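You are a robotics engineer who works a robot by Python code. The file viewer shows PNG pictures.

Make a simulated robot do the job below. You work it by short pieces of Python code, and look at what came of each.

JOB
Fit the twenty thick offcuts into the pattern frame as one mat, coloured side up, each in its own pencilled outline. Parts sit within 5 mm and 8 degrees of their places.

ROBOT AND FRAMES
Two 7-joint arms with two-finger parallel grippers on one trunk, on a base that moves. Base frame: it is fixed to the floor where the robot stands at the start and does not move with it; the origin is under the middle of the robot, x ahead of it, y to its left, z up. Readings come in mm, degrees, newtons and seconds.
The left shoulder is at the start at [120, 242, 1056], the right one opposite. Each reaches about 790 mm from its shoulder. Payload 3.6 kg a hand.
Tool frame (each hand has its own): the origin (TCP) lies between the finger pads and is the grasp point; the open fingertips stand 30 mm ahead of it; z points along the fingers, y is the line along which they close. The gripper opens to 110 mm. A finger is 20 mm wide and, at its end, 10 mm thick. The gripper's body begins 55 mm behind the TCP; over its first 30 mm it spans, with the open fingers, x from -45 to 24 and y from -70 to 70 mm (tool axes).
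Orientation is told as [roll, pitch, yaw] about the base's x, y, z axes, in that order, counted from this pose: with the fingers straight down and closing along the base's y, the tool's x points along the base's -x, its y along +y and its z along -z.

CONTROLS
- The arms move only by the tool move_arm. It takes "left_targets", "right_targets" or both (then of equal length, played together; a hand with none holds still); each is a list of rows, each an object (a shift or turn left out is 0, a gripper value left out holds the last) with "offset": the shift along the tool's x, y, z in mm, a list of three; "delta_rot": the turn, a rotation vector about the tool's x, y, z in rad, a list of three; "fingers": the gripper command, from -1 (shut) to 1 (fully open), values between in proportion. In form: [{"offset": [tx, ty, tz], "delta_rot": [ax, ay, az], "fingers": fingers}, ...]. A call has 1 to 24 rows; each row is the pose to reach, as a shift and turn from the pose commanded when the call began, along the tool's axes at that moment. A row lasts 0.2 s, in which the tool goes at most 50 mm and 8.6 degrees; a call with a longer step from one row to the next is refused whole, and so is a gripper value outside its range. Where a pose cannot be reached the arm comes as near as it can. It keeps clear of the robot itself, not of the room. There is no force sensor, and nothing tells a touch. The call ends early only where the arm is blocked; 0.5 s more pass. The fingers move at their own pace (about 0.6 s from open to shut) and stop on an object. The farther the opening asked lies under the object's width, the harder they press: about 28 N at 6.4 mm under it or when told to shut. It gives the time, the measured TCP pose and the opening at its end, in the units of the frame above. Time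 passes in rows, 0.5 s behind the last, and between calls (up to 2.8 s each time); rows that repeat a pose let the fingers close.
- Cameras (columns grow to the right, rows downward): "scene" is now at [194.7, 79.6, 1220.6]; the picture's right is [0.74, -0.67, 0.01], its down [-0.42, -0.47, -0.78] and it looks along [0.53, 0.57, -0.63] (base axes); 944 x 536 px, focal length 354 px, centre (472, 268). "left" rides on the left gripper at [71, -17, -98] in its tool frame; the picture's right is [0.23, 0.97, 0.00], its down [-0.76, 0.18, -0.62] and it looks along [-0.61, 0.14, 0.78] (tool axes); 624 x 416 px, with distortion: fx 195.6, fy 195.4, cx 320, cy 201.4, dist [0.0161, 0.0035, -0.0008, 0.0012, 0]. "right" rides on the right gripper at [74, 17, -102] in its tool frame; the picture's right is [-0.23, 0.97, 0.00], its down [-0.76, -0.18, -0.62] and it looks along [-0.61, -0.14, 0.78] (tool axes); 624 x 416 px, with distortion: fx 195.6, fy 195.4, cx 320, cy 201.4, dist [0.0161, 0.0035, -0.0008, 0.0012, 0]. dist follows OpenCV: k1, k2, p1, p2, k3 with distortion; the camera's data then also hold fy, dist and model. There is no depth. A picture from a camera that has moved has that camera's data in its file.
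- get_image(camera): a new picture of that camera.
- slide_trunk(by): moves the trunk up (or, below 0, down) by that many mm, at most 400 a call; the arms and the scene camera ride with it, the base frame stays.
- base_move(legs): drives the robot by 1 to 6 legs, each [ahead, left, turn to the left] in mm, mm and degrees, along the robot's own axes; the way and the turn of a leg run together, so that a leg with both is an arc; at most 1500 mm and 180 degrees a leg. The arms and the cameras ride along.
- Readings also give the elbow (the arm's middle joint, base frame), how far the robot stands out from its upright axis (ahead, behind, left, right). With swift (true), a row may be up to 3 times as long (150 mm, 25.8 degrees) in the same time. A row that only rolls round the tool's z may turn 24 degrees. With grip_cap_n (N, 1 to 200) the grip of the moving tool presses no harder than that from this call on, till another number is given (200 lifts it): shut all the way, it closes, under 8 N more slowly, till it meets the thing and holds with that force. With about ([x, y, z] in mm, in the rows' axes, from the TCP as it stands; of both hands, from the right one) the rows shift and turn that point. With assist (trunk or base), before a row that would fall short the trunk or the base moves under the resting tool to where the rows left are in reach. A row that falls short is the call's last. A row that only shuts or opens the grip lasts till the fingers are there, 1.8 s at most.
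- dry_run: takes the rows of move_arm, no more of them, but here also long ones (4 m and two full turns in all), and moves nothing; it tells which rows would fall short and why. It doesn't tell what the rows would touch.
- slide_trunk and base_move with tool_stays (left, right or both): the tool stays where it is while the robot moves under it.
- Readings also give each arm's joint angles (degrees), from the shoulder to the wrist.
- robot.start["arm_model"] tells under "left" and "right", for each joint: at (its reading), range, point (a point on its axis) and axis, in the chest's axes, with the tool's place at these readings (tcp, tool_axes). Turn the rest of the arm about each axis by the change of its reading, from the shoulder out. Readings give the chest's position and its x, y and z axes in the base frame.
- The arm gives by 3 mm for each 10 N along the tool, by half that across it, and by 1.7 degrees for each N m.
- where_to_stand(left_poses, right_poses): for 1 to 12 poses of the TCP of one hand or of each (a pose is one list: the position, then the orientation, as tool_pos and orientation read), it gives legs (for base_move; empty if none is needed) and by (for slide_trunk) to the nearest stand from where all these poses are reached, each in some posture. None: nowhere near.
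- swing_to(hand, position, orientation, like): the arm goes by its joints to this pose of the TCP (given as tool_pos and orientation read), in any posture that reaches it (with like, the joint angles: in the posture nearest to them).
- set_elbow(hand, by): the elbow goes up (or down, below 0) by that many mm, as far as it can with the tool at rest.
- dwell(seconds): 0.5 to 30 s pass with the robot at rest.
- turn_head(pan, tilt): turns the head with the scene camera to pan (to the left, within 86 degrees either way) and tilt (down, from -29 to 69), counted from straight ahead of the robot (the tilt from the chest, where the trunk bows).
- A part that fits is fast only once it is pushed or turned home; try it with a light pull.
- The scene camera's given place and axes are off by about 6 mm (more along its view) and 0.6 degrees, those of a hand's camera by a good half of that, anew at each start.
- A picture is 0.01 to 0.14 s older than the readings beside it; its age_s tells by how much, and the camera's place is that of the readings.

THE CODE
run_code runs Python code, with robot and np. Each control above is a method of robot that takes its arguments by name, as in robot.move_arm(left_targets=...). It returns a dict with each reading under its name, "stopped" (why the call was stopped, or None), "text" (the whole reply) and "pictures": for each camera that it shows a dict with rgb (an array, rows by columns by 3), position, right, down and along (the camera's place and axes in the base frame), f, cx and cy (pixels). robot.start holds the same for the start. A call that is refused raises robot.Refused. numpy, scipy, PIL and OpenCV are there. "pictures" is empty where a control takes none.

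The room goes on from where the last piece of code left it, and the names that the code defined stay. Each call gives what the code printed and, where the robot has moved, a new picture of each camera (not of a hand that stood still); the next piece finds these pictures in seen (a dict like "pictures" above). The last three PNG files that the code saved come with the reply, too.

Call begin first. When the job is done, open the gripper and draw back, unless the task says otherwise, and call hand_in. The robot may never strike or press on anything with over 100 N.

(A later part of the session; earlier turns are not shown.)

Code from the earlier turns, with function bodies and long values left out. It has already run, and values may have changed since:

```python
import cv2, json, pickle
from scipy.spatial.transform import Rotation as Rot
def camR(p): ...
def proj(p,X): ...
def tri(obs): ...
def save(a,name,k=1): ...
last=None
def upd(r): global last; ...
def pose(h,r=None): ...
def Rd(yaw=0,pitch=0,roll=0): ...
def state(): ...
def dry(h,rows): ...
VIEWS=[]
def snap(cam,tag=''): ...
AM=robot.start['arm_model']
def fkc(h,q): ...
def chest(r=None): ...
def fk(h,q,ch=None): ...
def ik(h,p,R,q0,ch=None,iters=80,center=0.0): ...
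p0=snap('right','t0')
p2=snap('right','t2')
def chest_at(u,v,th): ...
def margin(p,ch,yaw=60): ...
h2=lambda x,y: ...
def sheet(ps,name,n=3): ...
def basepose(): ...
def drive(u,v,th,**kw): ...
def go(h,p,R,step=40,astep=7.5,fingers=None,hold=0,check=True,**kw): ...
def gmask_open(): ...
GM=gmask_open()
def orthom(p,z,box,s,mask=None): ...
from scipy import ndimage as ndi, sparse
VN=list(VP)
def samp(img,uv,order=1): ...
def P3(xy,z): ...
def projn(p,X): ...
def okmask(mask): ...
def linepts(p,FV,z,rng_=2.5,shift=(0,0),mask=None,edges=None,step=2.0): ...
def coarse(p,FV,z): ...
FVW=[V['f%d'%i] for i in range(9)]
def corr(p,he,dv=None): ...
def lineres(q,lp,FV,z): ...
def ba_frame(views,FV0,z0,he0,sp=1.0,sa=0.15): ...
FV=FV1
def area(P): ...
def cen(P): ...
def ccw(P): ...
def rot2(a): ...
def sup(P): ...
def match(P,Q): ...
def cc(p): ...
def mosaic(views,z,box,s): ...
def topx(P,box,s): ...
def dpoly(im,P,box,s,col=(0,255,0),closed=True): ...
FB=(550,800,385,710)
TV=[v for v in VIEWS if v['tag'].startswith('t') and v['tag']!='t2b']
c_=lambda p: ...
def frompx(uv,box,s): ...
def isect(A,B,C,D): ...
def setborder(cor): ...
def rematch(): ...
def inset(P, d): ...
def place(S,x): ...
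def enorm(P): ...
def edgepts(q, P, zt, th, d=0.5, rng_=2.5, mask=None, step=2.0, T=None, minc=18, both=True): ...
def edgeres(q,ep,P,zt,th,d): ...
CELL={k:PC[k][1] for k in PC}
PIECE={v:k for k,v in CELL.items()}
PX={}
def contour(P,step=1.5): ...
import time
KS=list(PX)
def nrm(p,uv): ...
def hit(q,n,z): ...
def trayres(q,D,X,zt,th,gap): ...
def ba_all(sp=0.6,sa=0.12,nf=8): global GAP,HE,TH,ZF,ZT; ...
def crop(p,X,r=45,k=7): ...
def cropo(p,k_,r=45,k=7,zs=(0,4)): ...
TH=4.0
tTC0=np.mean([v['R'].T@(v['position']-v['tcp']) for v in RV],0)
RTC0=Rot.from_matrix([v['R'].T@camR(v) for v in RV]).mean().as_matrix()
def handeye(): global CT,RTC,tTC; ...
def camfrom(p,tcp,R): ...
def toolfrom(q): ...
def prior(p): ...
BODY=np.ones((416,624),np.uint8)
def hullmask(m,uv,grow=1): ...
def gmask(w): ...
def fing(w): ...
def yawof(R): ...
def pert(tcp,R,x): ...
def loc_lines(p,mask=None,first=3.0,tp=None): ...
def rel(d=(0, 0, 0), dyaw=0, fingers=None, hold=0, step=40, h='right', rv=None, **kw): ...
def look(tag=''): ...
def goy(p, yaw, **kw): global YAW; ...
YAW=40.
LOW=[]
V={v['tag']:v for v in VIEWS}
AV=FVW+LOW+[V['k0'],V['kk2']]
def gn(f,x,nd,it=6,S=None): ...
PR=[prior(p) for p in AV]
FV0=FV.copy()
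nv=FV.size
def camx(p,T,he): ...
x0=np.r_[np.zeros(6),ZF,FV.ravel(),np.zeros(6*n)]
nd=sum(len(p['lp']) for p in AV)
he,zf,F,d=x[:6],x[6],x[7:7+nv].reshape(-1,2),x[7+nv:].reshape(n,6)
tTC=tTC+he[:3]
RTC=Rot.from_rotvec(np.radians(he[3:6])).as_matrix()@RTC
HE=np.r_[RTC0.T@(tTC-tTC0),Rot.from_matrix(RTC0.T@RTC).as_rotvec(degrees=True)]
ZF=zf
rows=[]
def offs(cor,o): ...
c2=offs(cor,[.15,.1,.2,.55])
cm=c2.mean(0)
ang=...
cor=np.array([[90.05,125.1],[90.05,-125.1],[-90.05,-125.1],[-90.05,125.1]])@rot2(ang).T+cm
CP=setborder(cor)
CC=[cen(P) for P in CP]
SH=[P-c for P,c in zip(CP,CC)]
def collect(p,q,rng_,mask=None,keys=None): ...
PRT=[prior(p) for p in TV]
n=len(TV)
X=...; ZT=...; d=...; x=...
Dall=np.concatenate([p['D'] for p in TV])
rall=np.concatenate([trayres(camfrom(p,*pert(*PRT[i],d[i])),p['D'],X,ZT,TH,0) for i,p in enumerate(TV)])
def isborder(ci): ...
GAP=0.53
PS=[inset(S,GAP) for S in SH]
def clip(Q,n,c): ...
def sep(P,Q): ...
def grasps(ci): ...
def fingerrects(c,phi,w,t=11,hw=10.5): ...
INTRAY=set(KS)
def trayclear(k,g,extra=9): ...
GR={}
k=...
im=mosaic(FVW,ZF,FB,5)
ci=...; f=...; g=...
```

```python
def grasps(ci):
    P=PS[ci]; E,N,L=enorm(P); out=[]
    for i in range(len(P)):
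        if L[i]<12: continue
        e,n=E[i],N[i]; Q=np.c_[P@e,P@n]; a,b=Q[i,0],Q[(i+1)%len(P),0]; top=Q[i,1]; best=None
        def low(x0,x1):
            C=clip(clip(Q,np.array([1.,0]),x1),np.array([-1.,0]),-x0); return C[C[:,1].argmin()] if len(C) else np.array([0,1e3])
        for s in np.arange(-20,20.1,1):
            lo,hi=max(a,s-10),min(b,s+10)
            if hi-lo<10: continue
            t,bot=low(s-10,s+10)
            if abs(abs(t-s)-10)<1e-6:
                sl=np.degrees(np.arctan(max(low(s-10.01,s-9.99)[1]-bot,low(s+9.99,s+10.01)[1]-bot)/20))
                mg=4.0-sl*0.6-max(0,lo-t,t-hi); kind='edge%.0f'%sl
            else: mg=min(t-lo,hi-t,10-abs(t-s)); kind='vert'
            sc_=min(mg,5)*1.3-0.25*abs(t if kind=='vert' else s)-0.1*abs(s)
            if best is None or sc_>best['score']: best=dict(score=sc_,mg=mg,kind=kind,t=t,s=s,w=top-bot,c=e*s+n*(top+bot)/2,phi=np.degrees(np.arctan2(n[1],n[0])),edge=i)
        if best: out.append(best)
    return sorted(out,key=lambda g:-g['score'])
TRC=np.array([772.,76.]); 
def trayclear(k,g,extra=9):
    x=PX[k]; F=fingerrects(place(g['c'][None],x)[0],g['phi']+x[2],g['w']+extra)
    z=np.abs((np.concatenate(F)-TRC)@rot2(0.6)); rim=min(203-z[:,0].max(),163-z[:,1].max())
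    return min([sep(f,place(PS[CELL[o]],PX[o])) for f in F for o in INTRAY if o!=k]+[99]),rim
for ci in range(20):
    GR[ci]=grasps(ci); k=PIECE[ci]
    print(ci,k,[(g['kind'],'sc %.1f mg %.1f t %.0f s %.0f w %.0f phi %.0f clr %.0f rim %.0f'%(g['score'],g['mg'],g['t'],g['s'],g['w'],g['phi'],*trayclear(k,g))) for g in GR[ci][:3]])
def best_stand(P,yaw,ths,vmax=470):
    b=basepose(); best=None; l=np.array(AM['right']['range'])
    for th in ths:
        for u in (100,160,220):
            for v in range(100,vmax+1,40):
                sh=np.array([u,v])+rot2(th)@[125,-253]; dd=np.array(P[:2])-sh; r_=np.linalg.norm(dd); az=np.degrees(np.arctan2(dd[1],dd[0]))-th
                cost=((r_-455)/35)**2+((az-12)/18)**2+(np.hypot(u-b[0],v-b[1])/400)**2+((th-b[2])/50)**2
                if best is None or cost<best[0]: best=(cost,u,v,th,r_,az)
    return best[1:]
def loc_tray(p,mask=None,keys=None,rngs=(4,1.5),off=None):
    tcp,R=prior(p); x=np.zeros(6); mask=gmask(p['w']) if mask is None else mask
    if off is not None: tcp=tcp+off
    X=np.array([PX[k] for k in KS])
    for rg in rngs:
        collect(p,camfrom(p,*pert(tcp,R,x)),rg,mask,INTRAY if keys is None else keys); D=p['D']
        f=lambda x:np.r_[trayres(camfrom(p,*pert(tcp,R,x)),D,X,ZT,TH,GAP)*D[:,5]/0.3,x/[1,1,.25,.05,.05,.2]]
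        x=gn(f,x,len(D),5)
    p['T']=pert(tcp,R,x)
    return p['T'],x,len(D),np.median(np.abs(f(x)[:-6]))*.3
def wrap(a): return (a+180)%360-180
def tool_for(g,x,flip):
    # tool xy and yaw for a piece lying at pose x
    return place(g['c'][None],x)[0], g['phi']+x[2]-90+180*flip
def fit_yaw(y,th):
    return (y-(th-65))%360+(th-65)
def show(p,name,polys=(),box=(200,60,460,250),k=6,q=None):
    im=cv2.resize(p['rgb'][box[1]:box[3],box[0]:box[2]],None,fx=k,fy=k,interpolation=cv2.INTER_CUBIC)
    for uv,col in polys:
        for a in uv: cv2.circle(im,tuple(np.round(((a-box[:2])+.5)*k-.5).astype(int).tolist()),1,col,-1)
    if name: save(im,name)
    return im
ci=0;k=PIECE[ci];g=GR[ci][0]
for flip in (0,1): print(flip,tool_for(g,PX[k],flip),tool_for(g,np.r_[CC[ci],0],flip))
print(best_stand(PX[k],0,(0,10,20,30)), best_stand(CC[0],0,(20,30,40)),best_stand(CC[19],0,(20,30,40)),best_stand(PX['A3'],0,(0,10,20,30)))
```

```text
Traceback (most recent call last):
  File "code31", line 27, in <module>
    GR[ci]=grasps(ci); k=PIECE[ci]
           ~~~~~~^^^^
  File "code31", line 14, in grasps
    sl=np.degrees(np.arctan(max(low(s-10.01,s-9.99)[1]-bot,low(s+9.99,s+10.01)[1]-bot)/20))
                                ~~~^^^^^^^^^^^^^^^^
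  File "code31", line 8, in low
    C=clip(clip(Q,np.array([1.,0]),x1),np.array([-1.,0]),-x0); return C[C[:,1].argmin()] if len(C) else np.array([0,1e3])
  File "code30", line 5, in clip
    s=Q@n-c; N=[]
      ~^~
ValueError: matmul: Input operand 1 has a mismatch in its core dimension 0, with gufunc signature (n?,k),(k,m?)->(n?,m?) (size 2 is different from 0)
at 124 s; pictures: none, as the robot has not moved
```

```python
def clip(Q,n,c):
    if not len(Q): return Q
    s=Q@n-c; N=[]
    for i in range(len(Q)):
        j=(i+1)%len(Q)
        if s[i]<=0: N.append(Q[i])
        if s[i]*s[j]<0: N.append(Q[i]+(Q[j]-Q[i])*s[i]/(s[i]-s[j]))
    return np.array(N)
for ci in range(20):
    GR[ci]=grasps(ci); k=PIECE[ci]
    print(ci,k,[(g['kind'],'sc %.1f mg %.1f t %.0f s %.0f w %.0f phi %.0f clr %.0f rim %.0f'%(g['score'],g['mg'],g['t'],g['s'],g['w'],g['phi'],*trayclear(k,g))) for g in GR[ci][:3]])
def best_stand(P,ths,vmax=470):
    b=basepose(); best=None
    for th in ths:
        for u in (100,160,220):
            for v in range(100,vmax+1,40):
                sh=np.array([u,v])+rot2(th)@[125,-253]; dd=np.array(P[:2])-sh; r_=np.linalg.norm(dd); az=np.degrees(np.arctan2(dd[1],dd[0]))-th
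                cost=((r_-455)/35)**2+((az-12)/18)**2+(np.hypot(u-b[0],v-b[1])/400)**2+((th-b[2])/50)**2
                if best is None or cost<best[0]: best=(cost,u,v,th,r_,az)
    return best[1:]
def loc_tray(p,mask=None,keys=None,rngs=(4,1.5),off=None):
    tcp,R=prior(p); x=np.zeros(6); mask=gmask(p['w']) if mask is None else mask
    if off is not None: tcp=tcp+off
    X=np.array([PX[k] for k in KS])
    for rg in rngs:
        collect(p,camfrom(p,*pert(tcp,R,x)),rg,mask,INTRAY if keys is None else keys); D=p['D']
        f=lambda x:np.r_[trayres(camfrom(p,*pert(tcp,R,x)),D,X,ZT,TH,GAP)*D[:,5]/0.3,x/[1,1,.25,.05,.05,.2]]
        x=gn(f,x,len(D),5)
    p['T']=pert(tcp,R,x)
    return p['T'],x,len(D),np.median(np.abs(f(x)[:-6]))*.3
def wrap(a): return (a+180)%360-180
def tool_for(g,x,flip):
    return place(g['c'][None],x)[0], g['phi']+x[2]-90+180*flip
def fit_yaw(y,th):
    return (y-(th-65))%360+(th-65)
def show(p,name,polys=(),box=(200,60,460,250),k=6):
    im=cv2.resize(p['rgb'][box[1]:box[3],box[0]:box[2]],None,fx=k,fy=k,interpolation=cv2.INTER_CUBIC)
    for uv,col in polys:
        for a in uv: cv2.circle(im,tuple(np.round(((a-box[:2])+.5)*k-.5).astype(int).tolist()),1,col,-1)
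    if name: save(im,name)
    return im
ci=0;k=PIECE[ci];g=GR[ci][0]
for flip in (0,1): print(flip,tool_for(g,PX[k],flip),tool_for(g,np.r_[CC[ci],0],flip))
print(best_stand(PX[k],(0,10,20,30)), best_stand(CC[0],(20,30,40)),best_stand(CC[19],(20,30,40)),best_stand(PX['A3'],(0,10,20,30)))
```

```text
0 E0 [('vert', 'sc 3.1 mg 5.0 t 11 s 6 w 56 phi 90 clr 8 rim -7'), ('vert', 'sc 1.5 mg 5.4 t -16 s -11 w 50 phi -161 clr 22 rim -4'), ('edge13', 'sc -5.1 mg -3.9 t -10 s 0 w 56 phi -76 clr 5 rim -4')]
1 E3 [('vert', 'sc 4.7 mg 5.8 t 6 s 2 w 56 phi -113 clr 27 rim -2'), ('vert', 'sc 4.7 mg 5.8 t -6 s -2 w 49 phi 0 clr 11 rim 4'), ('vert', 'sc 2.8 mg 5.2 t -12 s -7 w 60 phi 104 clr 1 rim 2')]
2 E2 [('vert', 'sc 6.2 mg 8.9 t 1 s 0 w 55 phi -59 clr 3 rim 10'), ('vert', 'sc 5.1 mg 5.8 t 5 s 1 w 46 phi 178 clr 12 rim 5'), ('vert', 'sc 4.6 mg 5.0 t 7 s 2 w 55 phi 67 clr 5 rim 5')]
3 A1 [('vert', 'sc 6.0 mg 8.0 t 2 s 0 w 51 phi 121 clr 10 rim 17'), ('vert', 'sc 4.1 mg 5.8 t 8 s 4 w 40 phi 0 clr 16 rim 9'), ('vert', 'sc 2.3 mg 4.6 t 12 s 7 w 60 phi -94 clr 3 rim 5')]
4 B2 [('vert', 'sc 6.3 mg 9.2 t -1 s 0 w 59 phi -90 clr 4 rim 79'), ('vert', 'sc 4.0 mg 5.8 t 8 s 4 w 39 phi 0 clr 16 rim 87'), ('edge5', 'sc 1.4 mg 1.1 t -10 s 0 w 40 phi -175 clr 16 rim 87')]
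5 A3 [('vert', 'sc 5.9 mg 7.7 t 2 s 0 w 41 phi 19 clr 24 rim -1'), ('vert', 'sc 1.0 mg 4.0 t -14 s -8 w 49 phi -123 clr 27 rim -2'), ('vert', 'sc -4.6 mg -0.3 t 15 s 5 w 53 phi 161 clr 12 rim 2')]
6 C0 [('vert', 'sc 6.4 mg 9.4 t -1 s 0 w 52 phi -75 clr 10 rim -7'), ('vert', 'sc 6.2 mg 9.0 t 1 s 0 w 56 phi -174 clr 12 rim 24'), ('vert', 'sc 6.1 mg 8.6 t 1 s 0 w 54 phi 57 clr 9 rim 5')]
7 E1 [('vert', 'sc 3.3 mg 5.4 t -11 s -6 w 64 phi 105 clr 2 rim 0'), ('edge3', 'sc 2.6 mg 2.0 t 10 s 0 w 64 phi -79 clr 7 rim 3'), ('vert', 'sc 1.2 mg 5.6 t -16 s -12 w 52 phi -158 clr 25 rim -10')]
8 C1 [('vert', 'sc 4.7 mg 5.7 t -6 s -2 w 57 phi 158 clr 18 rim 85'), ('vert', 'sc 4.6 mg 5.1 t -7 s -2 w 55 phi -109 clr 10 rim 84'), ('vert', 'sc 4.4 mg 5.7 t 7 s 3 w 56 phi 32 clr 11 rim 102')]
9 D2 [('vert', 'sc 1.8 mg 5.1 t 15 s 10 w 49 phi 169 clr 8 rim 88'), ('vert', 'sc 1.5 mg 5.5 t -16 s -11 w 48 phi -90 clr 17 rim 79'), ('vert', 'sc 0.9 mg 5.9 t 17 s 13 w 49 phi 71 clr 10 rim 75')]
10 D0 [('vert', 'sc 6.1 mg 8.4 t 2 s 0 w 47 phi 90 clr 14 rim 29'), ('vert', 'sc 3.3 mg 5.5 t 11 s 6 w 49 phi -19 clr 10 rim 1'), ('vert', 'sc 1.2 mg 5.3 t -17 s -12 w 52 phi -174 clr 12 rim -5')]
11 A0 [('vert', 'sc 6.0 mg 7.6 t 2 s 0 w 60 phi -121 clr 17 rim -4'), ('vert', 'sc 5.5 mg 5.8 t -4 s 0 w 62 phi 122 clr 18 rim -8'), ('vert', 'sc 5.3 mg 5.3 t 5 s 0 w 62 phi -80 clr 18 rim 2')]
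12 B1 [('vert', 'sc 5.2 mg 4.9 t -5 s 0 w 53 phi -71 clr 10 rim 75'), ('vert', 'sc 5.0 mg 5.5 t 6 s 1 w 54 phi 167 clr 0 rim 73'), ('vert', 'sc 2.1 mg 5.2 t -14 s -9 w 59 phi 22 clr 9 rim 78')]
13 D1 [('vert', 'sc 5.0 mg 5.4 t -6 s -1 w 59 phi -22 clr 7 rim 80'), ('vert', 'sc 3.3 mg 5.4 t -11 s -6 w 44 phi 109 clr 13 rim 84'), ('vert', 'sc 2.1 mg 3.8 t -10 s -4 w 68 phi -169 clr 7 rim 71')]
14 C3 [('vert', 'sc 5.0 mg 5.2 t 6 s 1 w 57 phi -11 clr 19 rim 8'), ('edge1', 'sc 4.6 mg 3.6 t 10 s 0 w 55 phi -90 clr 14 rim 3'), ('edge1', 'sc 4.6 mg 3.6 t -10 s 0 w 55 phi 91 clr 14 rim 3')]
15 A2 [('vert', 'sc 4.0 mg 5.8 t -8 s -4 w 57 phi 6 clr -0 rim 22'), ('vert', 'sc 3.5 mg 5.2 t -10 s -5 w 49 phi 90 clr 25 rim -4'), ('vert', 'sc 1.9 mg 5.6 t 14 s 10 w 51 phi -113 clr 22 rim -1')]
16 B0 [('vert', 'sc 5.0 mg 5.3 t 6 s 1 w 56 phi 67 clr 10 rim -7'), ('edge3', 'sc 3.1 mg 2.4 t -10 s 0 w 38 phi -180 clr 12 rim 27'), ('edge3', 'sc 3.1 mg 2.4 t 10 s 0 w 38 phi -2 clr 12 rim 29')]
17 B3 [('vert', 'sc 4.0 mg 5.7 t 8 s 4 w 60 phi -100 clr 6 rim -3'), ('vert', 'sc 0.1 mg 5.3 t -20 s -15 w 51 phi -180 clr 1 rim 10'), ('vert', 'sc -2.3 mg 3.7 t 22 s 16 w 51 phi -13 clr 2 rim -0')]
18 C2 [('vert', 'sc 2.6 mg 5.7 t 12 s 8 w 48 phi -180 clr 17 rim 107'), ('vert', 'sc 1.3 mg 5.8 t 16 s 12 w 57 phi 80 clr -0 rim 75'), ('edge10', 'sc -2.8 mg -2.1 t -10 s 0 w 47 phi 11 clr 9 rim 105')]
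19 D3 [('edge2', 'sc 3.8 mg 2.9 t 10 s 0 w 40 phi -90 clr 12 rim 20'), ('edge2', 'sc 3.8 mg 2.9 t -10 s 0 w 40 phi 92 clr 11 rim 20'), ('vert', 'sc 2.5 mg 5.4 t -13 s -8 w 49 phi 15 clr 17 rim -2')]
0 (array([614.76, 199.38]), np.float64(169.43467191371883)) (array([743.09, 656.56]), np.float64(0.42522883624243946))
1 (array([614.76, 199.38]), np.float64(349.43467191371883)) (array([743.09, 656.56]), np.float64(180.42522883624244))
(100, 140, 10, np.float64(444.09210150485166), np.float64(29.806563100223855)) (220, 420, 40, np.float64(445.43245372807905), np.float64(12.577754012996373)) (100, 180, 40, np.float64(465.46081206260754), np.float64(16.24857413194377)) (220, 100, 20, np.float64(513.4767455646863), np.float64(-14.24675158645871))
at 124 s; pictures: none, as the robot has not moved
```

```python
for i,p in enumerate(TV): p['T']=pert(*PRT[i],d[i])
def rimscore(z):
    # variance across views of the profile across the left and the right rim
    out=[]
    for box,ax in (((760,860,228,262),0),((640,760,-108,-76),0),((962,996,20,180),1),((550,582,0,180),1)):
        prs=[]
        for p in TV:
            q=camfrom(p,*p['T']); im,m=orthom(q,z,box,4,okmask(GM)); ok=m.all(1-ax)
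            if ok.sum()<80: continue
            prs.append((p['tag'],q['position'],(im[ok] if ax==0 else im[:,ok]).astype(float).mean(ax)))
        out.append(prs)
    return out
o=rimscore(812); rows=[]
for prs in o:
    t=np.zeros((22*14,140*6+300,3),np.uint8)
    for j,(tag,pos,pr) in enumerate(prs):
        s=cv2.resize(pr[None].astype(np.uint8),(len(pr)*6,20)); t[j*22:j*22+20,:s.shape[1]]=s
        cv2.putText(t,'%s %d %d %d'%(tag,*pos),(850,j*22+16),0,.55,(255,255,255),1)
    rows.append(t[:22*len(prs)+10])
save(np.vstack(rows),'a.png')
```

```text
at 124 s; pictures: a.png
```

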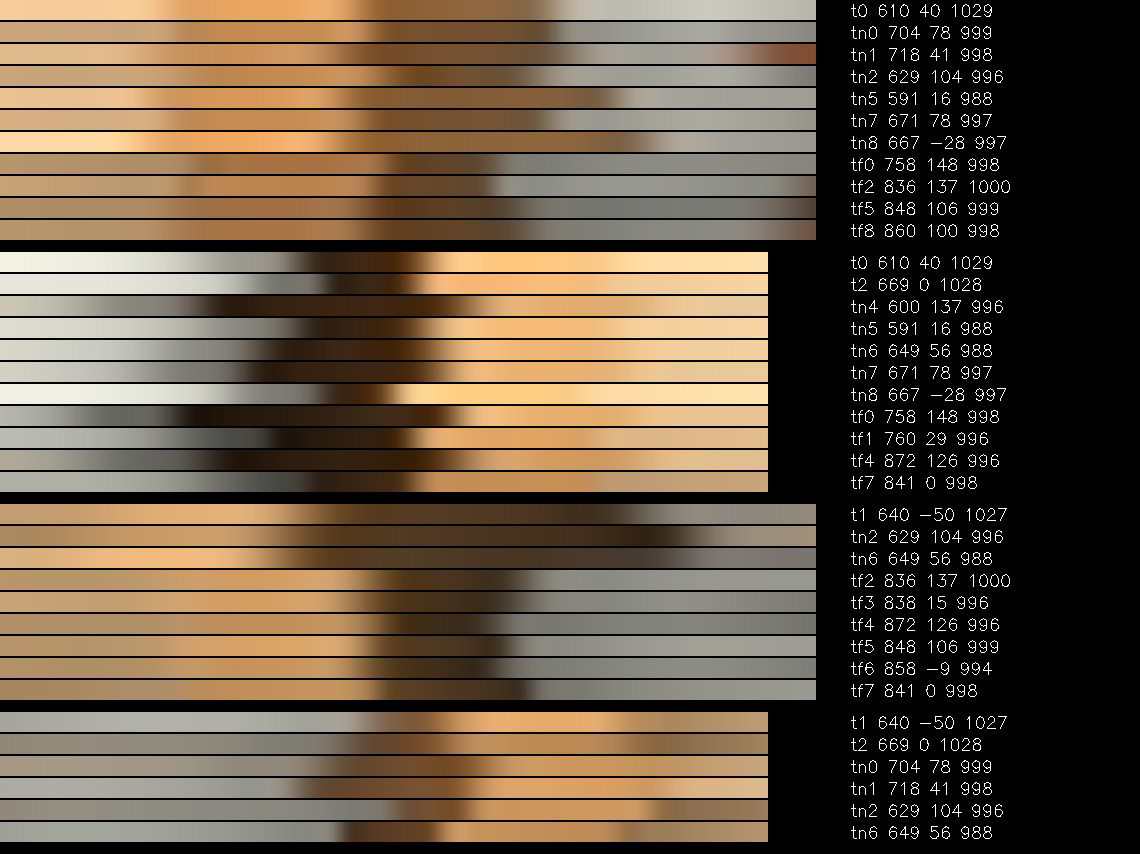

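```python
TRC=np.array([771.7,77.])
def trayclear(k,g,extra=9):
    x=PX[k]; F=fingerrects(place(g['c'][None],x)[0],g['phi']+x[2],g['w']+extra)
    z=np.abs((np.concatenate(F)-TRC)@rot2(0.6)); rim=min(207-z[:,0].max(),168-z[:,1].max())
    return min([sep(f,place(PS[CELL[o]],PX[o])) for f in F for o in INTRAY if o!=k]+[99]),rim
ZTRAV=905.
def tdrive(u,v,th):
    global YAW
    b0=basepose(); b=drive(u,v,th); YAW+=b[2]-b0[2]; return b
def tiltfix(R,yaw):
    return Rot.from_matrix(Rd(yaw)@R.T).as_rotvec(degrees=True)
def servo(locf,xy,z,yaw,tol=(0.5,0.3,0.4),n=6,gain=1.0,verbose=True):
    for i in range(n+1):
        p=snap('right','sv'); T,R=locf(p); e=np.r_[xy-T[:2],z-T[2]]; rv=tiltfix(R,yaw)
        if verbose: print('  servo',e,rv)
        if (np.linalg.norm(e[:2])<tol[0] and abs(e[2])<tol[1] and np.linalg.norm(rv)<tol[2]) or i==n: break
        rel(e*gain,rv=rv)
    return p,T,R,e
def approach(k,g,flip,extra=9):
    xy,yaw=tool_for(g,PX[k],flip); p_,_=pose('right')
    if p_[2]<ZTRAV-5: rel((0,0,ZTRAV-p_[2]))
    st=best_stand(xy,(0,10,20,30)); tdrive(*st[:3]); yaw=fit_yaw(yaw,basepose()[2])
    goy(np.r_[xy,ZTRAV],yaw,fingers=fing(g['w']+extra)); goy(np.r_[xy,ZT+30+10],yaw,hold=1)
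    return xy,yaw
xy,yaw=approach(k,g,0); state()
p=snap('right','ap'); print(loc_tray(p)[1:])
q=camfrom(p,*p['T'])
show(p,'a.png',[(proj(q,P3(contour(place(PS[CELL[o]],PX[o]),3),ZT)),(0,255,0)) for o in INTRAY if np.linalg.norm(PX[o][:2]-xy)<130],box=(150,0,500,260),k=5);
```

```text
left [ 276.19  580.53 1021.3 ] [-0.2  0.  19.6] 109.8 [41.6, 132.0, -13.1, 131.4, 157.9, -93.4, 50.5] elbow [ -11.75  571.2  1250.9 ]
right [613.83 199.19 857.4 ] [  0.    0.  169.3] 64.9 [103.8, 26.3, -88.3, 100.2, 123.9, -110.9, -39.6] elbow [ 601.76  -91.06 1045.4 ]
base [ 91.33 100.5 ] 19.700000000000003 chest [ 189.16  136.98 1061.6 ] trunk [-175.0, 588.0] t 131.3
(array([ 0.04,  0.89,  0.17, -0.04,  0.05,  0.07]), 190, np.float64(0.10823619636816277))
at 131 s; pictures: scene, right, left, a.png
```

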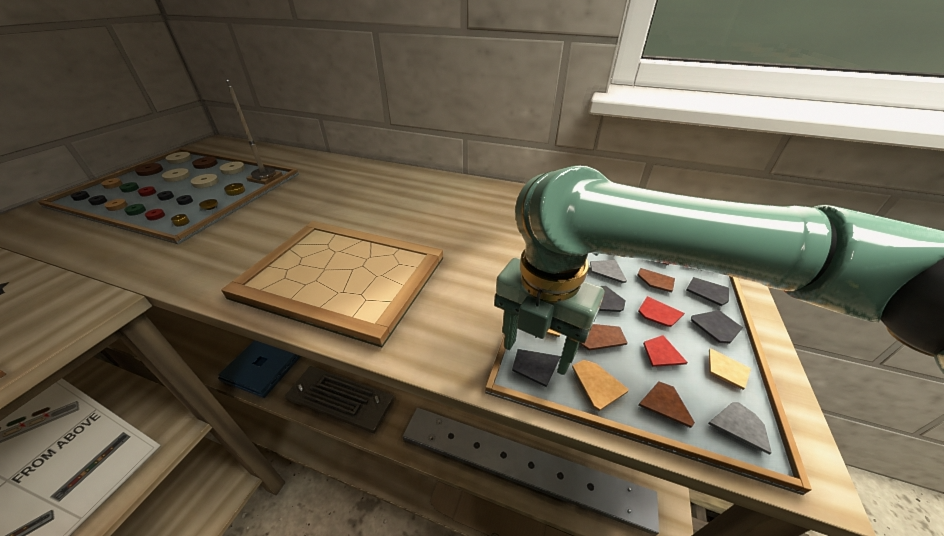

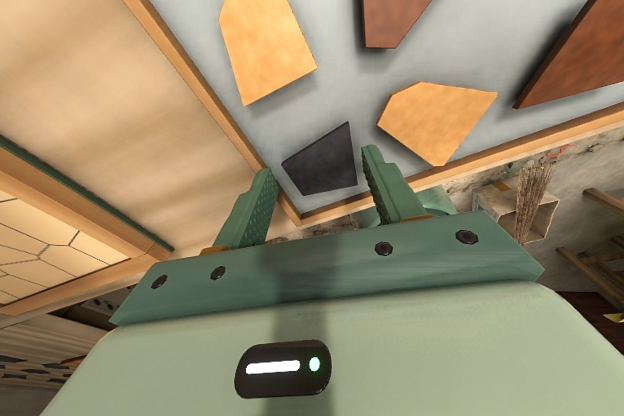

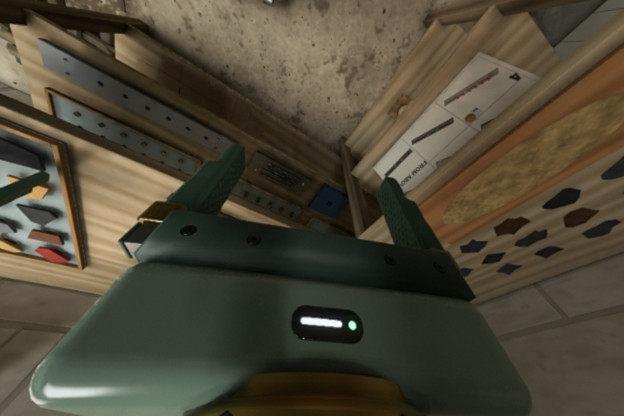

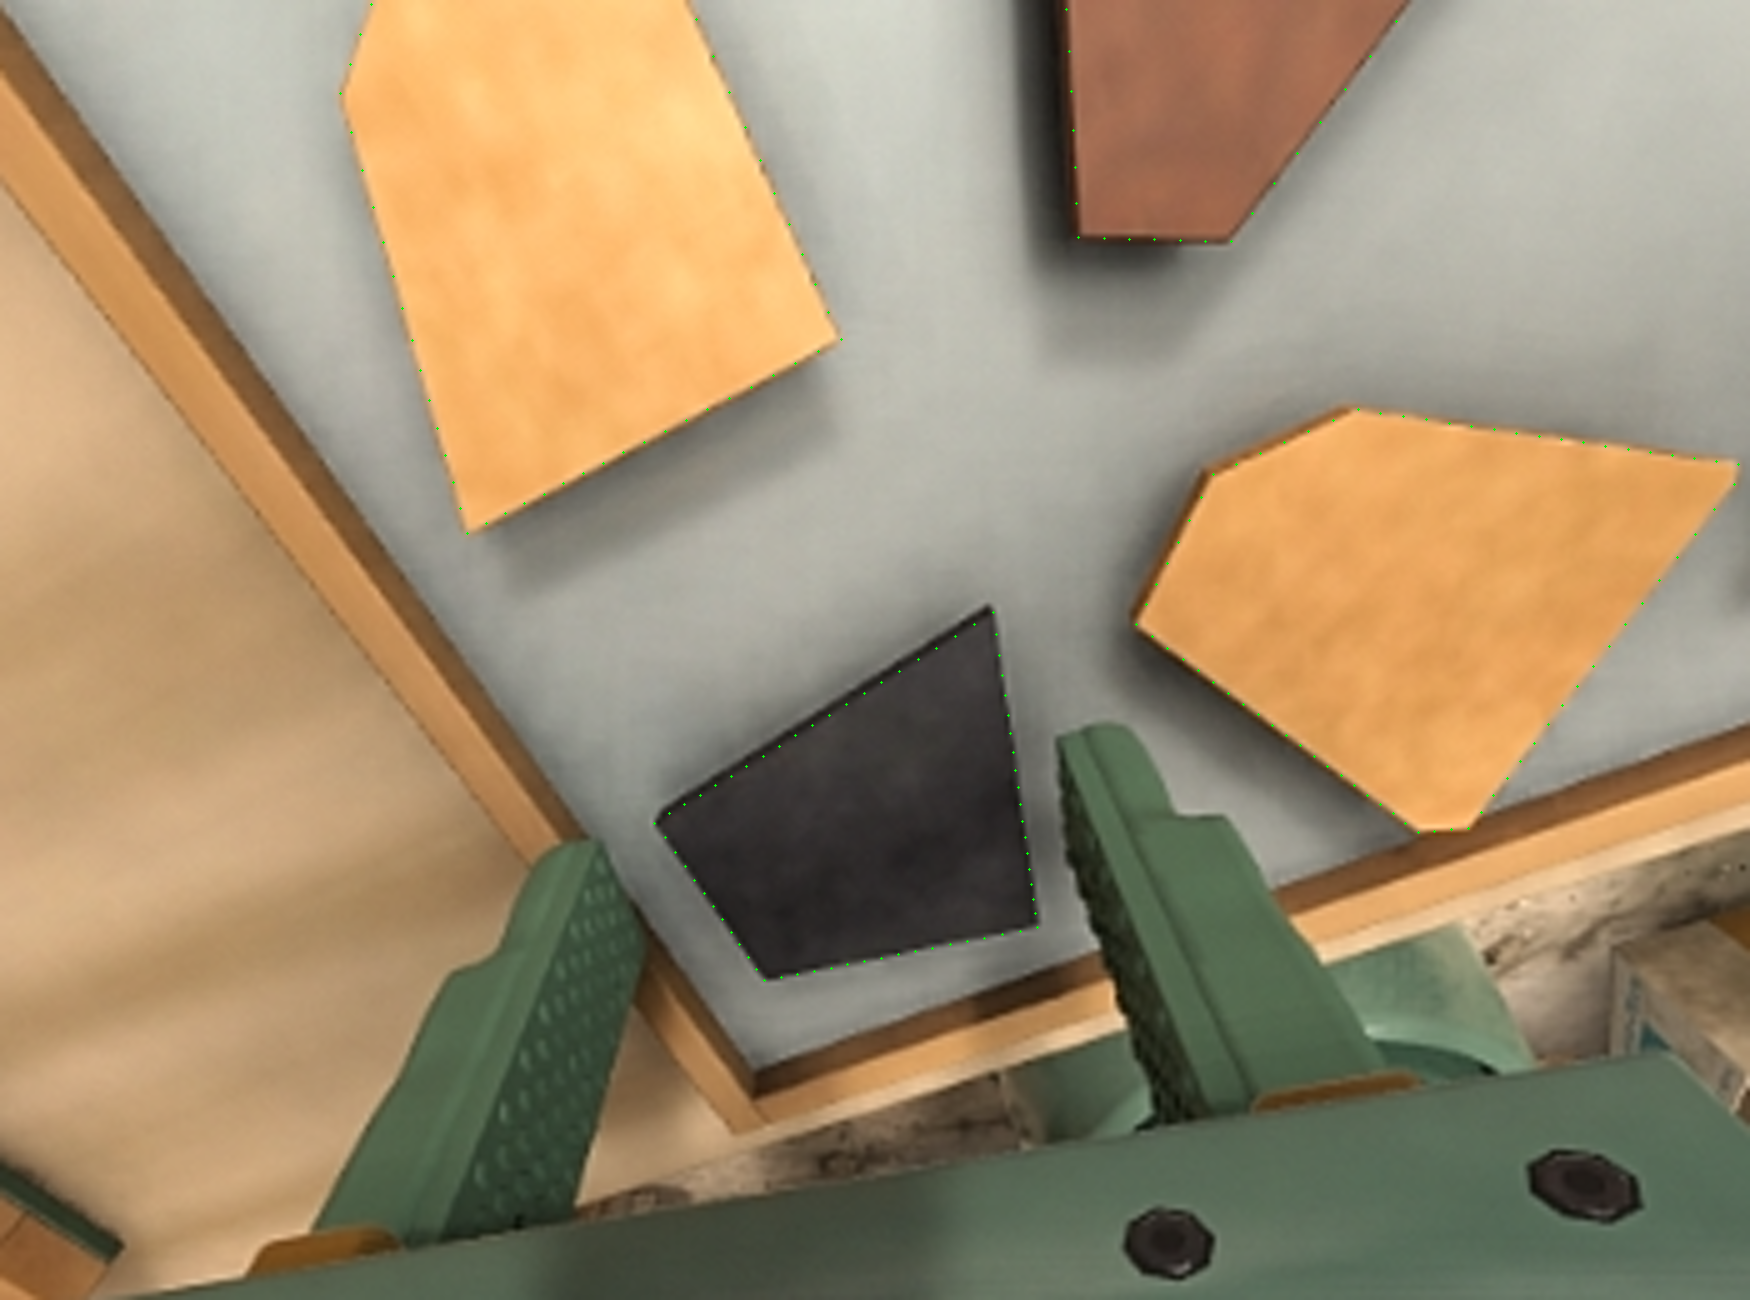

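```python
DEPTH=2.8
ltray=lambda p:loc_tray(p,rngs=(2.5,1.5))[0]
servo(ltray,xy,ZT+30+2,yaw,tol=(1,1,.5),n=2)
pb,Tb,Rb,e=servo(ltray,xy,ZT+30-DEPTH,yaw,tol=(0.6,.3,.4),n=5)
r=upd(robot.move_arm(right_targets=[dict(fingers=-1)],grip_cap_n=10)); r=upd(robot.dwell(seconds=0.6)); print(last['right_gripper_width'],g['w'])
pc=snap('right','closed'); print(loc_tray(pc,keys=INTRAY-{k}))
rel((0,0,8)); pl=snap('right','lift8'); rel((0,0,40)); pl2=snap('right','lift48'); print(last['right_gripper_width'])
Pw=P3(contour(place(PS[ci],PX[k]),3),ZT); uv=proj(camfrom(pb,Tb,Rb),Pw)
sheet([show(a,None,[(uv,(0,255,0))],box=(240,95,400,215),k=6) for a in (pb,pc,pl,pl2)],'a.png',2)
```

```text
servo [ 0.4  -0.59 -7.23] [ 0.07 -0.05  0.12]
  servo [-0.9   0.35 -0.05] [ 0.04 -0.02  0.11]
  servo [-0.89  0.35 -4.85] [ 0.04 -0.03  0.11]
  servo [ 0.34 -0.52 -0.66] [ 0.05 -0.06  0.1 ]
  servo [ 0.36 -0.54 -0.64] [ 0.03 -0.05  0.1 ]
  servo [ 0.06 -0.3  -0.59] [-0.05 -0.07 -0.27]
  servo [-0.46  0.64 -0.44] [-0.45  0.24  0.06]
  servo [-0.58  0.39 -0.76] [0.08 0.05 0.11]
55.5 55.86572519960004
((array([615.43, 198.82, 844.43]), array([[ 0.98, -0.19, -0.  ],
       [-0.19, -0.98, -0.01],
       [-0.  ,  0.01, -1.  ]])), array([-0.54,  0.61, -0.77,  0.02,  0.04,  0.06]), 127, np.float64(0.08271468691381102))
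55.5
at 137 s; pictures: scene, right, a.png
```

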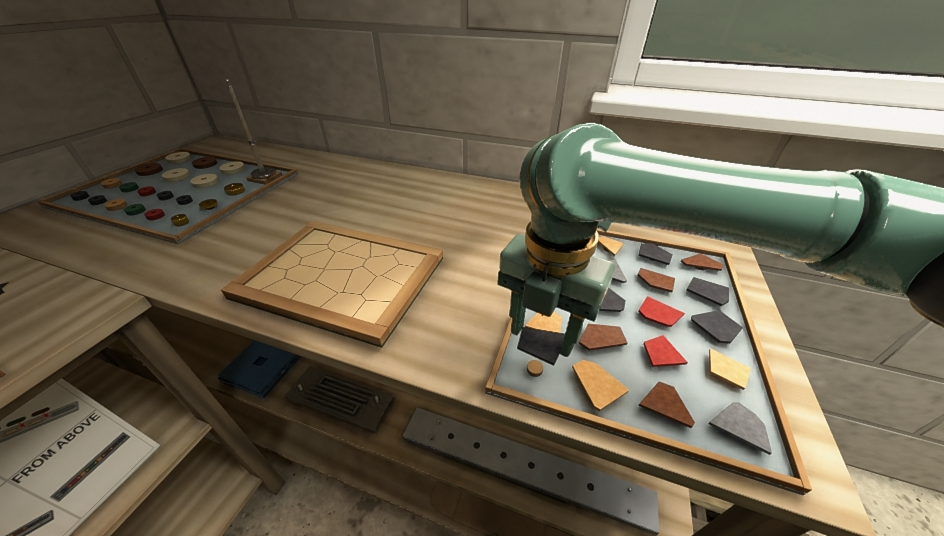

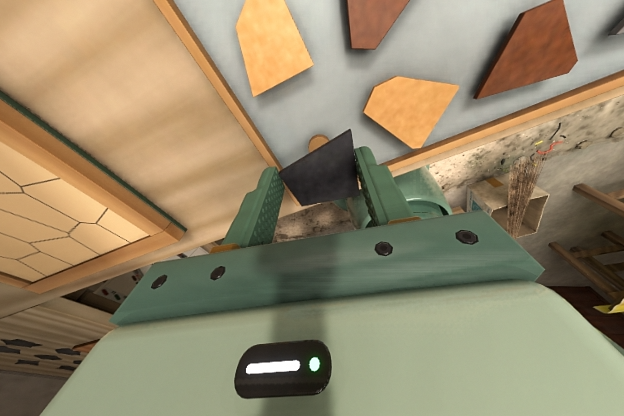

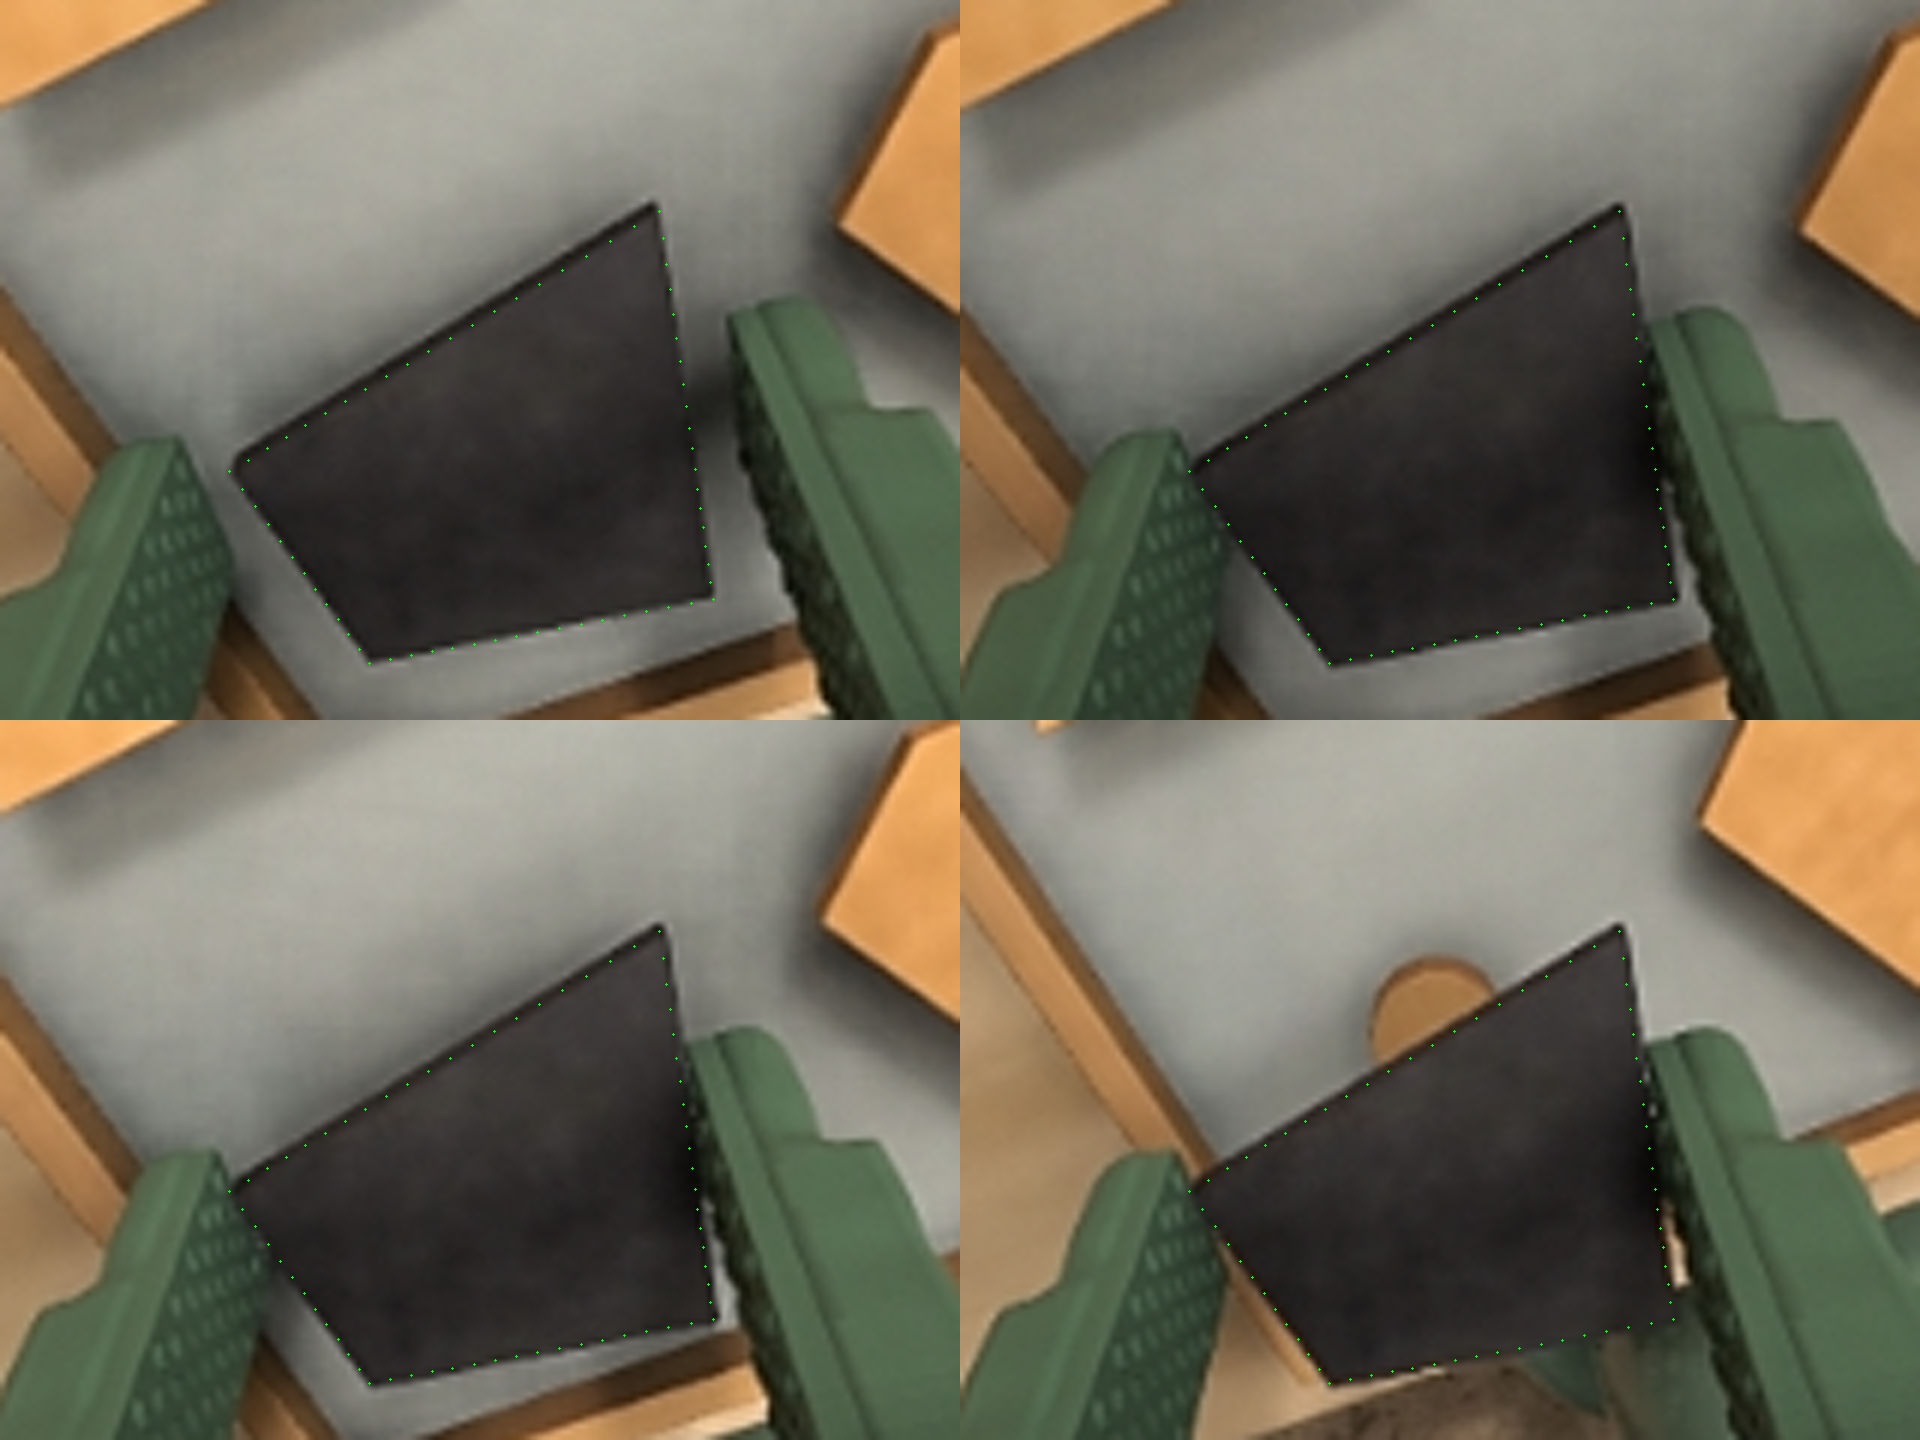

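```python
# edge spread function from clean edges of tray pieces
acc=[];xs=np.arange(-4,4.01,.1)
for p in TV:
    q=camfrom(p,*p['T']); img=p['rgb'].astype(np.float32); m=okmask(GM)
    for o in KS:
        if o in('B1','E3') or np.linalg.norm(PX[o][:2]-q['position'][:2])>140: continue
        P=place(PS[CELL[o]],PX[o]); E,N,L=enorm(P)
        for i in range(len(P)):
            if L[i]<25 or (q['position'][:2]-P[i])@N[i]>-10: continue
            a=proj(q,P3(P[i]+np.arange(6,L[i]-6,1.)[:,None]*E[i],ZT)); t=a[-1]-a[0]; t/=np.linalg.norm(t); nn=np.array([t[1],-t[0]])
            if nn@(proj(q,P3(P[i]+6*E[i]+N[i],ZT)[None])[0]-a[0])<0: nn=-nn
            uv=a[:,None]+xs[None,:,None]*nn
            if not (samp(m,uv,0)>0).all(): continue
            I=samp(img,uv).mean((0,2)); c0,c1=I[:8].mean(),I[-8:].mean()
            if abs(c1-c0)<50: continue
            y=(I-c0)/(c1-c0); j=np.argmax(y>.5); x0=np.interp(.5,y[j-1:j+1],xs[j-1:j+1]); acc.append(np.interp(xs,xs-x0,y))
esf=np.median(acc,0); print(len(acc),esf[::4])
ESF=(esf+1-esf[::-1])/2; ESF[:6]=0; ESF[-6:]=1; ESX=xs
def Phi(x): return np.interp(x,ESX,ESF)
def plane_pts(F,xy):
    # F=(origin,axes) of a top face; xy in its plane
    return F[0]+xy[...,:1]*F[1][:,0]+xy[...,1:2]*F[1][:,1]
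def Fof(x,z,tilt=(0,0)):
    return np.array([x[0],x[1],z]), Rot.from_rotvec(np.radians([tilt[0],tilt[1],0])).as_matrix()@Rot.from_euler('z',x[2],degrees=True).as_matrix()
def hitF(q,n,F):
    r=n@camR(q).T; o=(q['position']-F[0])@F[1]; r=r@F[1]
    return (o+r*(-o[2]/r[:,2])[:,None])[:,:2]
def segfit(q,img,m,F,S,rng_=1.5,seg=6.,th=4.0,edges=None,end=2.5):
    # free-standing prism: returns rows edge, ray(3), sigma_mm, s0, contrast, w
    E,N,L=enorm(S); o=(q['position']-F[0])@F[1]; out=[]
    for i in range(len(S)):
        if L[i]<2*end+3 or (edges is not None and i not in edges): continue
        w=max(0,((o[:2]-S[i])@N[i])*th/(o[2]+th))
        ns=max(1,int(round((L[i]-2*end)/seg))); tb=np.linspace(end,L[i]-end,ns+1)
        for t0,t1 in zip(tb[:-1],tb[1:]):
            tm=(t0+t1)/2; a=proj(q,plane_pts(F,np.array([S[i]+tm*E[i],S[i]+(tm+1)*E[i],S[i]+tm*E[i]+N[i]])))
            tg=a[1]-a[0]; dn=a[2]-a[0]; sc_=abs(tg[0]*dn[1]-tg[1]*dn[0])/np.linalg.norm(tg)
            if sc_<0.5: continue
            pad=1.7/sc_; ss=np.arange(-rng_-pad,rng_+w+pad,0.15); ts=np.linspace(t0,t1,7)
            uv=projn(q,plane_pts(F,S[i]+ts[:,None,None]*E[i]+ss[None,:,None]*N[i])); ok=(samp(m,uv,0)>0).all(1)
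            if ok.sum()<5: continue
            tm=ts[ok].mean(); I=samp(img,uv[ok]).mean(0); s0=np.arange(-rng_,rng_+.01,0.04)
            A=Phi((ss[None]-s0[:,None])*sc_); B=Phi((ss[None]-s0[:,None]-w)*sc_)
            G=np.stack([1-A,A-B,B],-1); lam=np.array([[.55,-1,0]])*0.6
            H=np.einsum('sij,sik->sjk',G,G)+lam.T@lam; c=np.linalg.solve(H,np.einsum('sij,ic->sjc',G,I))
            cost=((G@c-I)**2).sum((1,2))+((lam@c)**2).sum((1,2)); j=cost.argmin()
            if j<3 or j>len(s0)-4: continue
            curv=(cost[j-3]+cost[j+3]-2*cost[j])/(0.12**2)/2; sig=np.sqrt((cost[j]/len(ss)+3*1.5**2)*4/max(curv,1e-6))
            u=proj(q,plane_pts(F,(S[i]+tm*E[i]+s0[j]*N[i])[None]))
            out.append((i,*nrm(q,u)[0],np.hypot(sig,0.08),s0[j],np.linalg.norm(c[j,2]-c[j,0]),w))
    return np.array(out).reshape(-1,8)
def segres(q,F,S,D):
    E,N,L=enorm(S); i=D[:,0].astype(int); return ((hitF(q,D[:,1:4],F)-S[i])*N[i]).sum(1)
# a level hand at the origin: used for the held piece
def handcam(p): return camfrom(p,np.zeros(3),Rd(0))
def tmask(w):
    m=BODY.copy()
    for s in (1,-1):
        for zs in (((30.3,10.3,11),(8,10.3,13)),((10,11,18),(-40,12,22)),((-35,16,30),(-60,16,30))):
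            hullmask(m,proj(CT,[[sx*hx,s*(w/2+y),z] for z,hx,t in zs for sx in (1,-1) for y in (0,t)]),0)
    return m
def inhand(ps,ci,h0,sig=(3,3,4,.3,.4,.4),verbose=True,rngs=(2.0,1.0)):
    # h = x,y,turn,z of the top face, tilt x, tilt y, in the level hand's frame
    h=np.array(h0,float); S=PS[ci]; FF=lambda h:Fof(h[:3],h[3],h[4:6]); q=handcam(ps[0])
    for rg in rngs:
        D=np.concatenate([segfit(q,p['rgb'].astype(np.float32),okmask(tmask(p['w'])),FF(h),S,rg) for p in ps])
        f=lambda x:np.r_[segres(q,FF(x),S,D)/D[:,4]/1.5,(x-h0)/sig]
        h=gn(f,h,len(D),6)
    r=segres(q,FF(h),S,D)
    if verbose: print('inhand',h,'n',len(D),[(int(e),int((D[:,0]==e).sum()),round(float(np.median(r[D[:,0]==e])),2),round(float(np.median(D[D[:,0]==e,4])),2)) for e in np.unique(D[:,0])])
    return h
def tohand(T,R,F):
    M_=Rd(0)@R.T; o=M_@(F[0]-T); A=M_@F[1]; a=np.degrees(np.arctan2(A[1,0],A[0,0]))
    t=Rot.from_matrix(A@Rot.from_euler('z',-a,degrees=True).as_matrix()).as_rotvec(degrees=True)
    return np.array([o[0],o[1],a,o[2],t[0],t[1]])
def toworld(T,R,h):
    M_=R@Rd(0).T; F=Fof(h[:3],h[3],h[4:6]); return T+M_@F[0],M_@F[1]
hb=tohand(Tb,Rb,Fof(PX[k],ZT)); print(hb)
inhand([pb],ci,hb); hc=tohand(*pc['T'],Fof(PX[k],ZT)); print(hc)
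for a in (pc,pl,pl2): inhand([a],ci,hc)
for a in (pc,pl,pl2): inhand([a],ci,hc,sig=(3,3,4,3,3,3))
```

```text
105 [-0.    0.    0.    0.   -0.   -0.01 -0.03 -0.03  0.03  0.21  0.5   0.77  0.94  1.    0.99  0.98  0.98  0.98  0.99  1.    1.01]
[  6.67   3.39  -0.32 -27.96  -0.07  -0.07]
inhand [  6.38   3.55  -0.28 -27.58  -0.42   0.15] n 29 [(0, 9, -0.0, 0.09), (1, 5, 0.05, 0.08), (2, 7, -0.01, 0.09), (3, 8, 0.1, 0.1)]
[  6.69   3.11  -0.25 -26.42  -0.36   0.13]
inhand [  6.29   3.87  -0.47 -26.31  -0.68   0.11] n 20 [(0, 9, 0.01, 0.09), (1, 3, 0.01, 0.08), (2, 7, -0.01, 0.09), (3, 1, 0.3, 0.09)]
inhand [  6.25   3.92  -0.57 -26.29  -0.78   0.14] n 20 [(0, 9, -0.01, 0.09), (1, 3, 0.03, 0.09), (2, 7, -0.04, 0.09), (3, 1, 0.2, 0.09)]
inhand [  6.29   3.91  -0.58 -26.29  -0.49   0.09] n 20 [(0, 9, -0.0, 0.09), (1, 3, 0.02, 0.1), (2, 7, 0.01, 0.21), (3, 1, 0.14, 0.08)]
inhand [  6.06   4.08  -0.64 -25.94  -1.11   0.27] n 20 [(0, 9, 0.0, 0.09), (1, 3, 0.01, 0.09), (2, 7, 0.02, 0.09), (3, 1, 0.0, 0.09)]
inhand [  6.16   4.08  -0.81 -26.24  -1.43  -0.02] n 20 [(0, 9, -0.0, 0.09), (1, 3, -0.01, 0.09), (2, 7, 0.03, 0.09), (3, 1, -0.01, 0.09)]
inhand [  5.95   4.03  -0.43 -25.6   -0.28   0.68] n 20 [(0, 9, -0.01, 0.09), (1, 3, -0.0, 0.1), (2, 7, 0.01, 0.21), (3, 1, 0.02, 0.08)]
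at 137 s; pictures: none, as the robot has not moved
```

```python
def collect2(p,q,rng_,mask,keys,maxd=200,seg=10):
    D=[np.zeros((0,10))]; img=p['rgb'].astype(np.float32); m=okmask(mask)
    for ki,k in enumerate(KS):
        if k not in keys or np.linalg.norm(PX[k][:2]-q['position'][:2])>maxd: continue
        if (np.r_[PX[k][:2],ZT]-q['position'])@q['along']<50: continue
        S=PS[CELL[k]]; ep=segfit(q,img,m,Fof(PX[k],ZT),S,rng_,seg=seg,th=TH)
        if len(ep):
            E,N,L=enorm(S); i=ep[:,0].astype(int)
            D.append(np.c_[np.full(len(ep),ki),i,ep[:,1:4],1/ep[:,4],ep[:,7],N[i],(S[i]*N[i]).sum(1)])
    p['D2']=np.concatenate(D); return p['D2']
t0=time.time()
for i,p in enumerate(TV): collect2(p,camfrom(p,*p['T']),1.0,GM,KS)
n=len(TV)
def parts(x):
    zt,gap,X,d=x[0],x[1],x[2:62].reshape(-1,3),x[62:].reshape(n,6)
    return [trayres(camfrom(p,*pert(*PRT[i],d[i])),p['D2'],X,zt,0,gap)*p['D2'][:,5]/1.5 for i,p in enumerate(TV)]+[(d/[.4,.4,.4,.08,.08,.08]).ravel()]
x=gn(lambda x:np.concatenate(parts(x)),np.r_[ZT,0,np.array([PX[k] for k in KS]).ravel(),d.ravel()],sum(len(p['D2']) for p in TV),4)
X=x[2:62].reshape(-1,3); d=x[62:].reshape(n,6); print(x[:2],np.abs(X-np.array([PX[k] for k in KS])).max(0),time.time()-t0)
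Dall=np.concatenate([p['D2'] for p in TV]); rall=np.concatenate([trayres(camfrom(p,*pert(*PRT[i],d[i])),p['D2'],X,x[0],0,0) for i,p in enumerate(TV)])
COL=dict(A0='r',A1='y',A2='k',A3='b',B0='b',B1='g',B2='b',B3='k',C0='k',C1='k',C2='r',C3='k',D0='y',D1='b',D2='r',D3='y',E0='k',E1='y',E2='b',E3='g')
cl=np.array([COL[KS[int(i)]] for i in Dall[:,0]])
for c in 'kbryg':
    o=[]
    for a,b in ((-1,0),(0,.5),(.5,1),(1,1.5),(1.5,2.2),(2.2,3),(3,5)):
        s=(cl==c)&(Dall[:,6]>a)&(Dall[:,6]<=b); o.append('%5.2f±%.2f(%d)'%(np.median(rall[s]),1.48*np.median(np.abs(rall[s]-np.median(rall[s]))),s.sum()) if s.sum()>3 else '-')
    print(c,*o)
ZT=x[0]
for k_,xx in zip(KS,X): PX[k_]=xx
for i,p in enumerate(TV): p['T']=pert(*PRT[i],d[i])
```

```text
[818.37   0.07] [0.33 0.62 0.32] 9.284564733505249
k -0.05±0.07(302) -0.02±0.16(64) -0.11±0.09(31) -0.07±0.06(77) -0.05±0.06(44) -0.02±0.13(49) -0.15±0.16(27)
b -0.01±0.12(327) -0.09±0.12(41) -0.07±0.05(36) -0.06±0.06(58) -0.05±0.08(44) -0.18±0.14(14) -0.04±0.11(21)
r -0.10±0.09(215) -0.16±0.14(43) -0.17±0.07(31) -0.18±0.11(32) -0.12±0.14(44) -0.30±0.05(13) -0.33±0.09(12)
y -0.10±0.10(237) -0.08±0.09(41) -0.09±0.11(38) -0.04±0.08(31) -0.04±0.12(48) -0.06±0.09(30) -0.09±0.05(11)
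g -0.13±0.19(155) -0.16±0.11(24) -0.11±0.04(14) -0.04±0.08(9) -0.06±0.06(24) -0.11±0.03(9) -0.10±0.02(5)
at 137 s; pictures: none, as the robot has not moved
```

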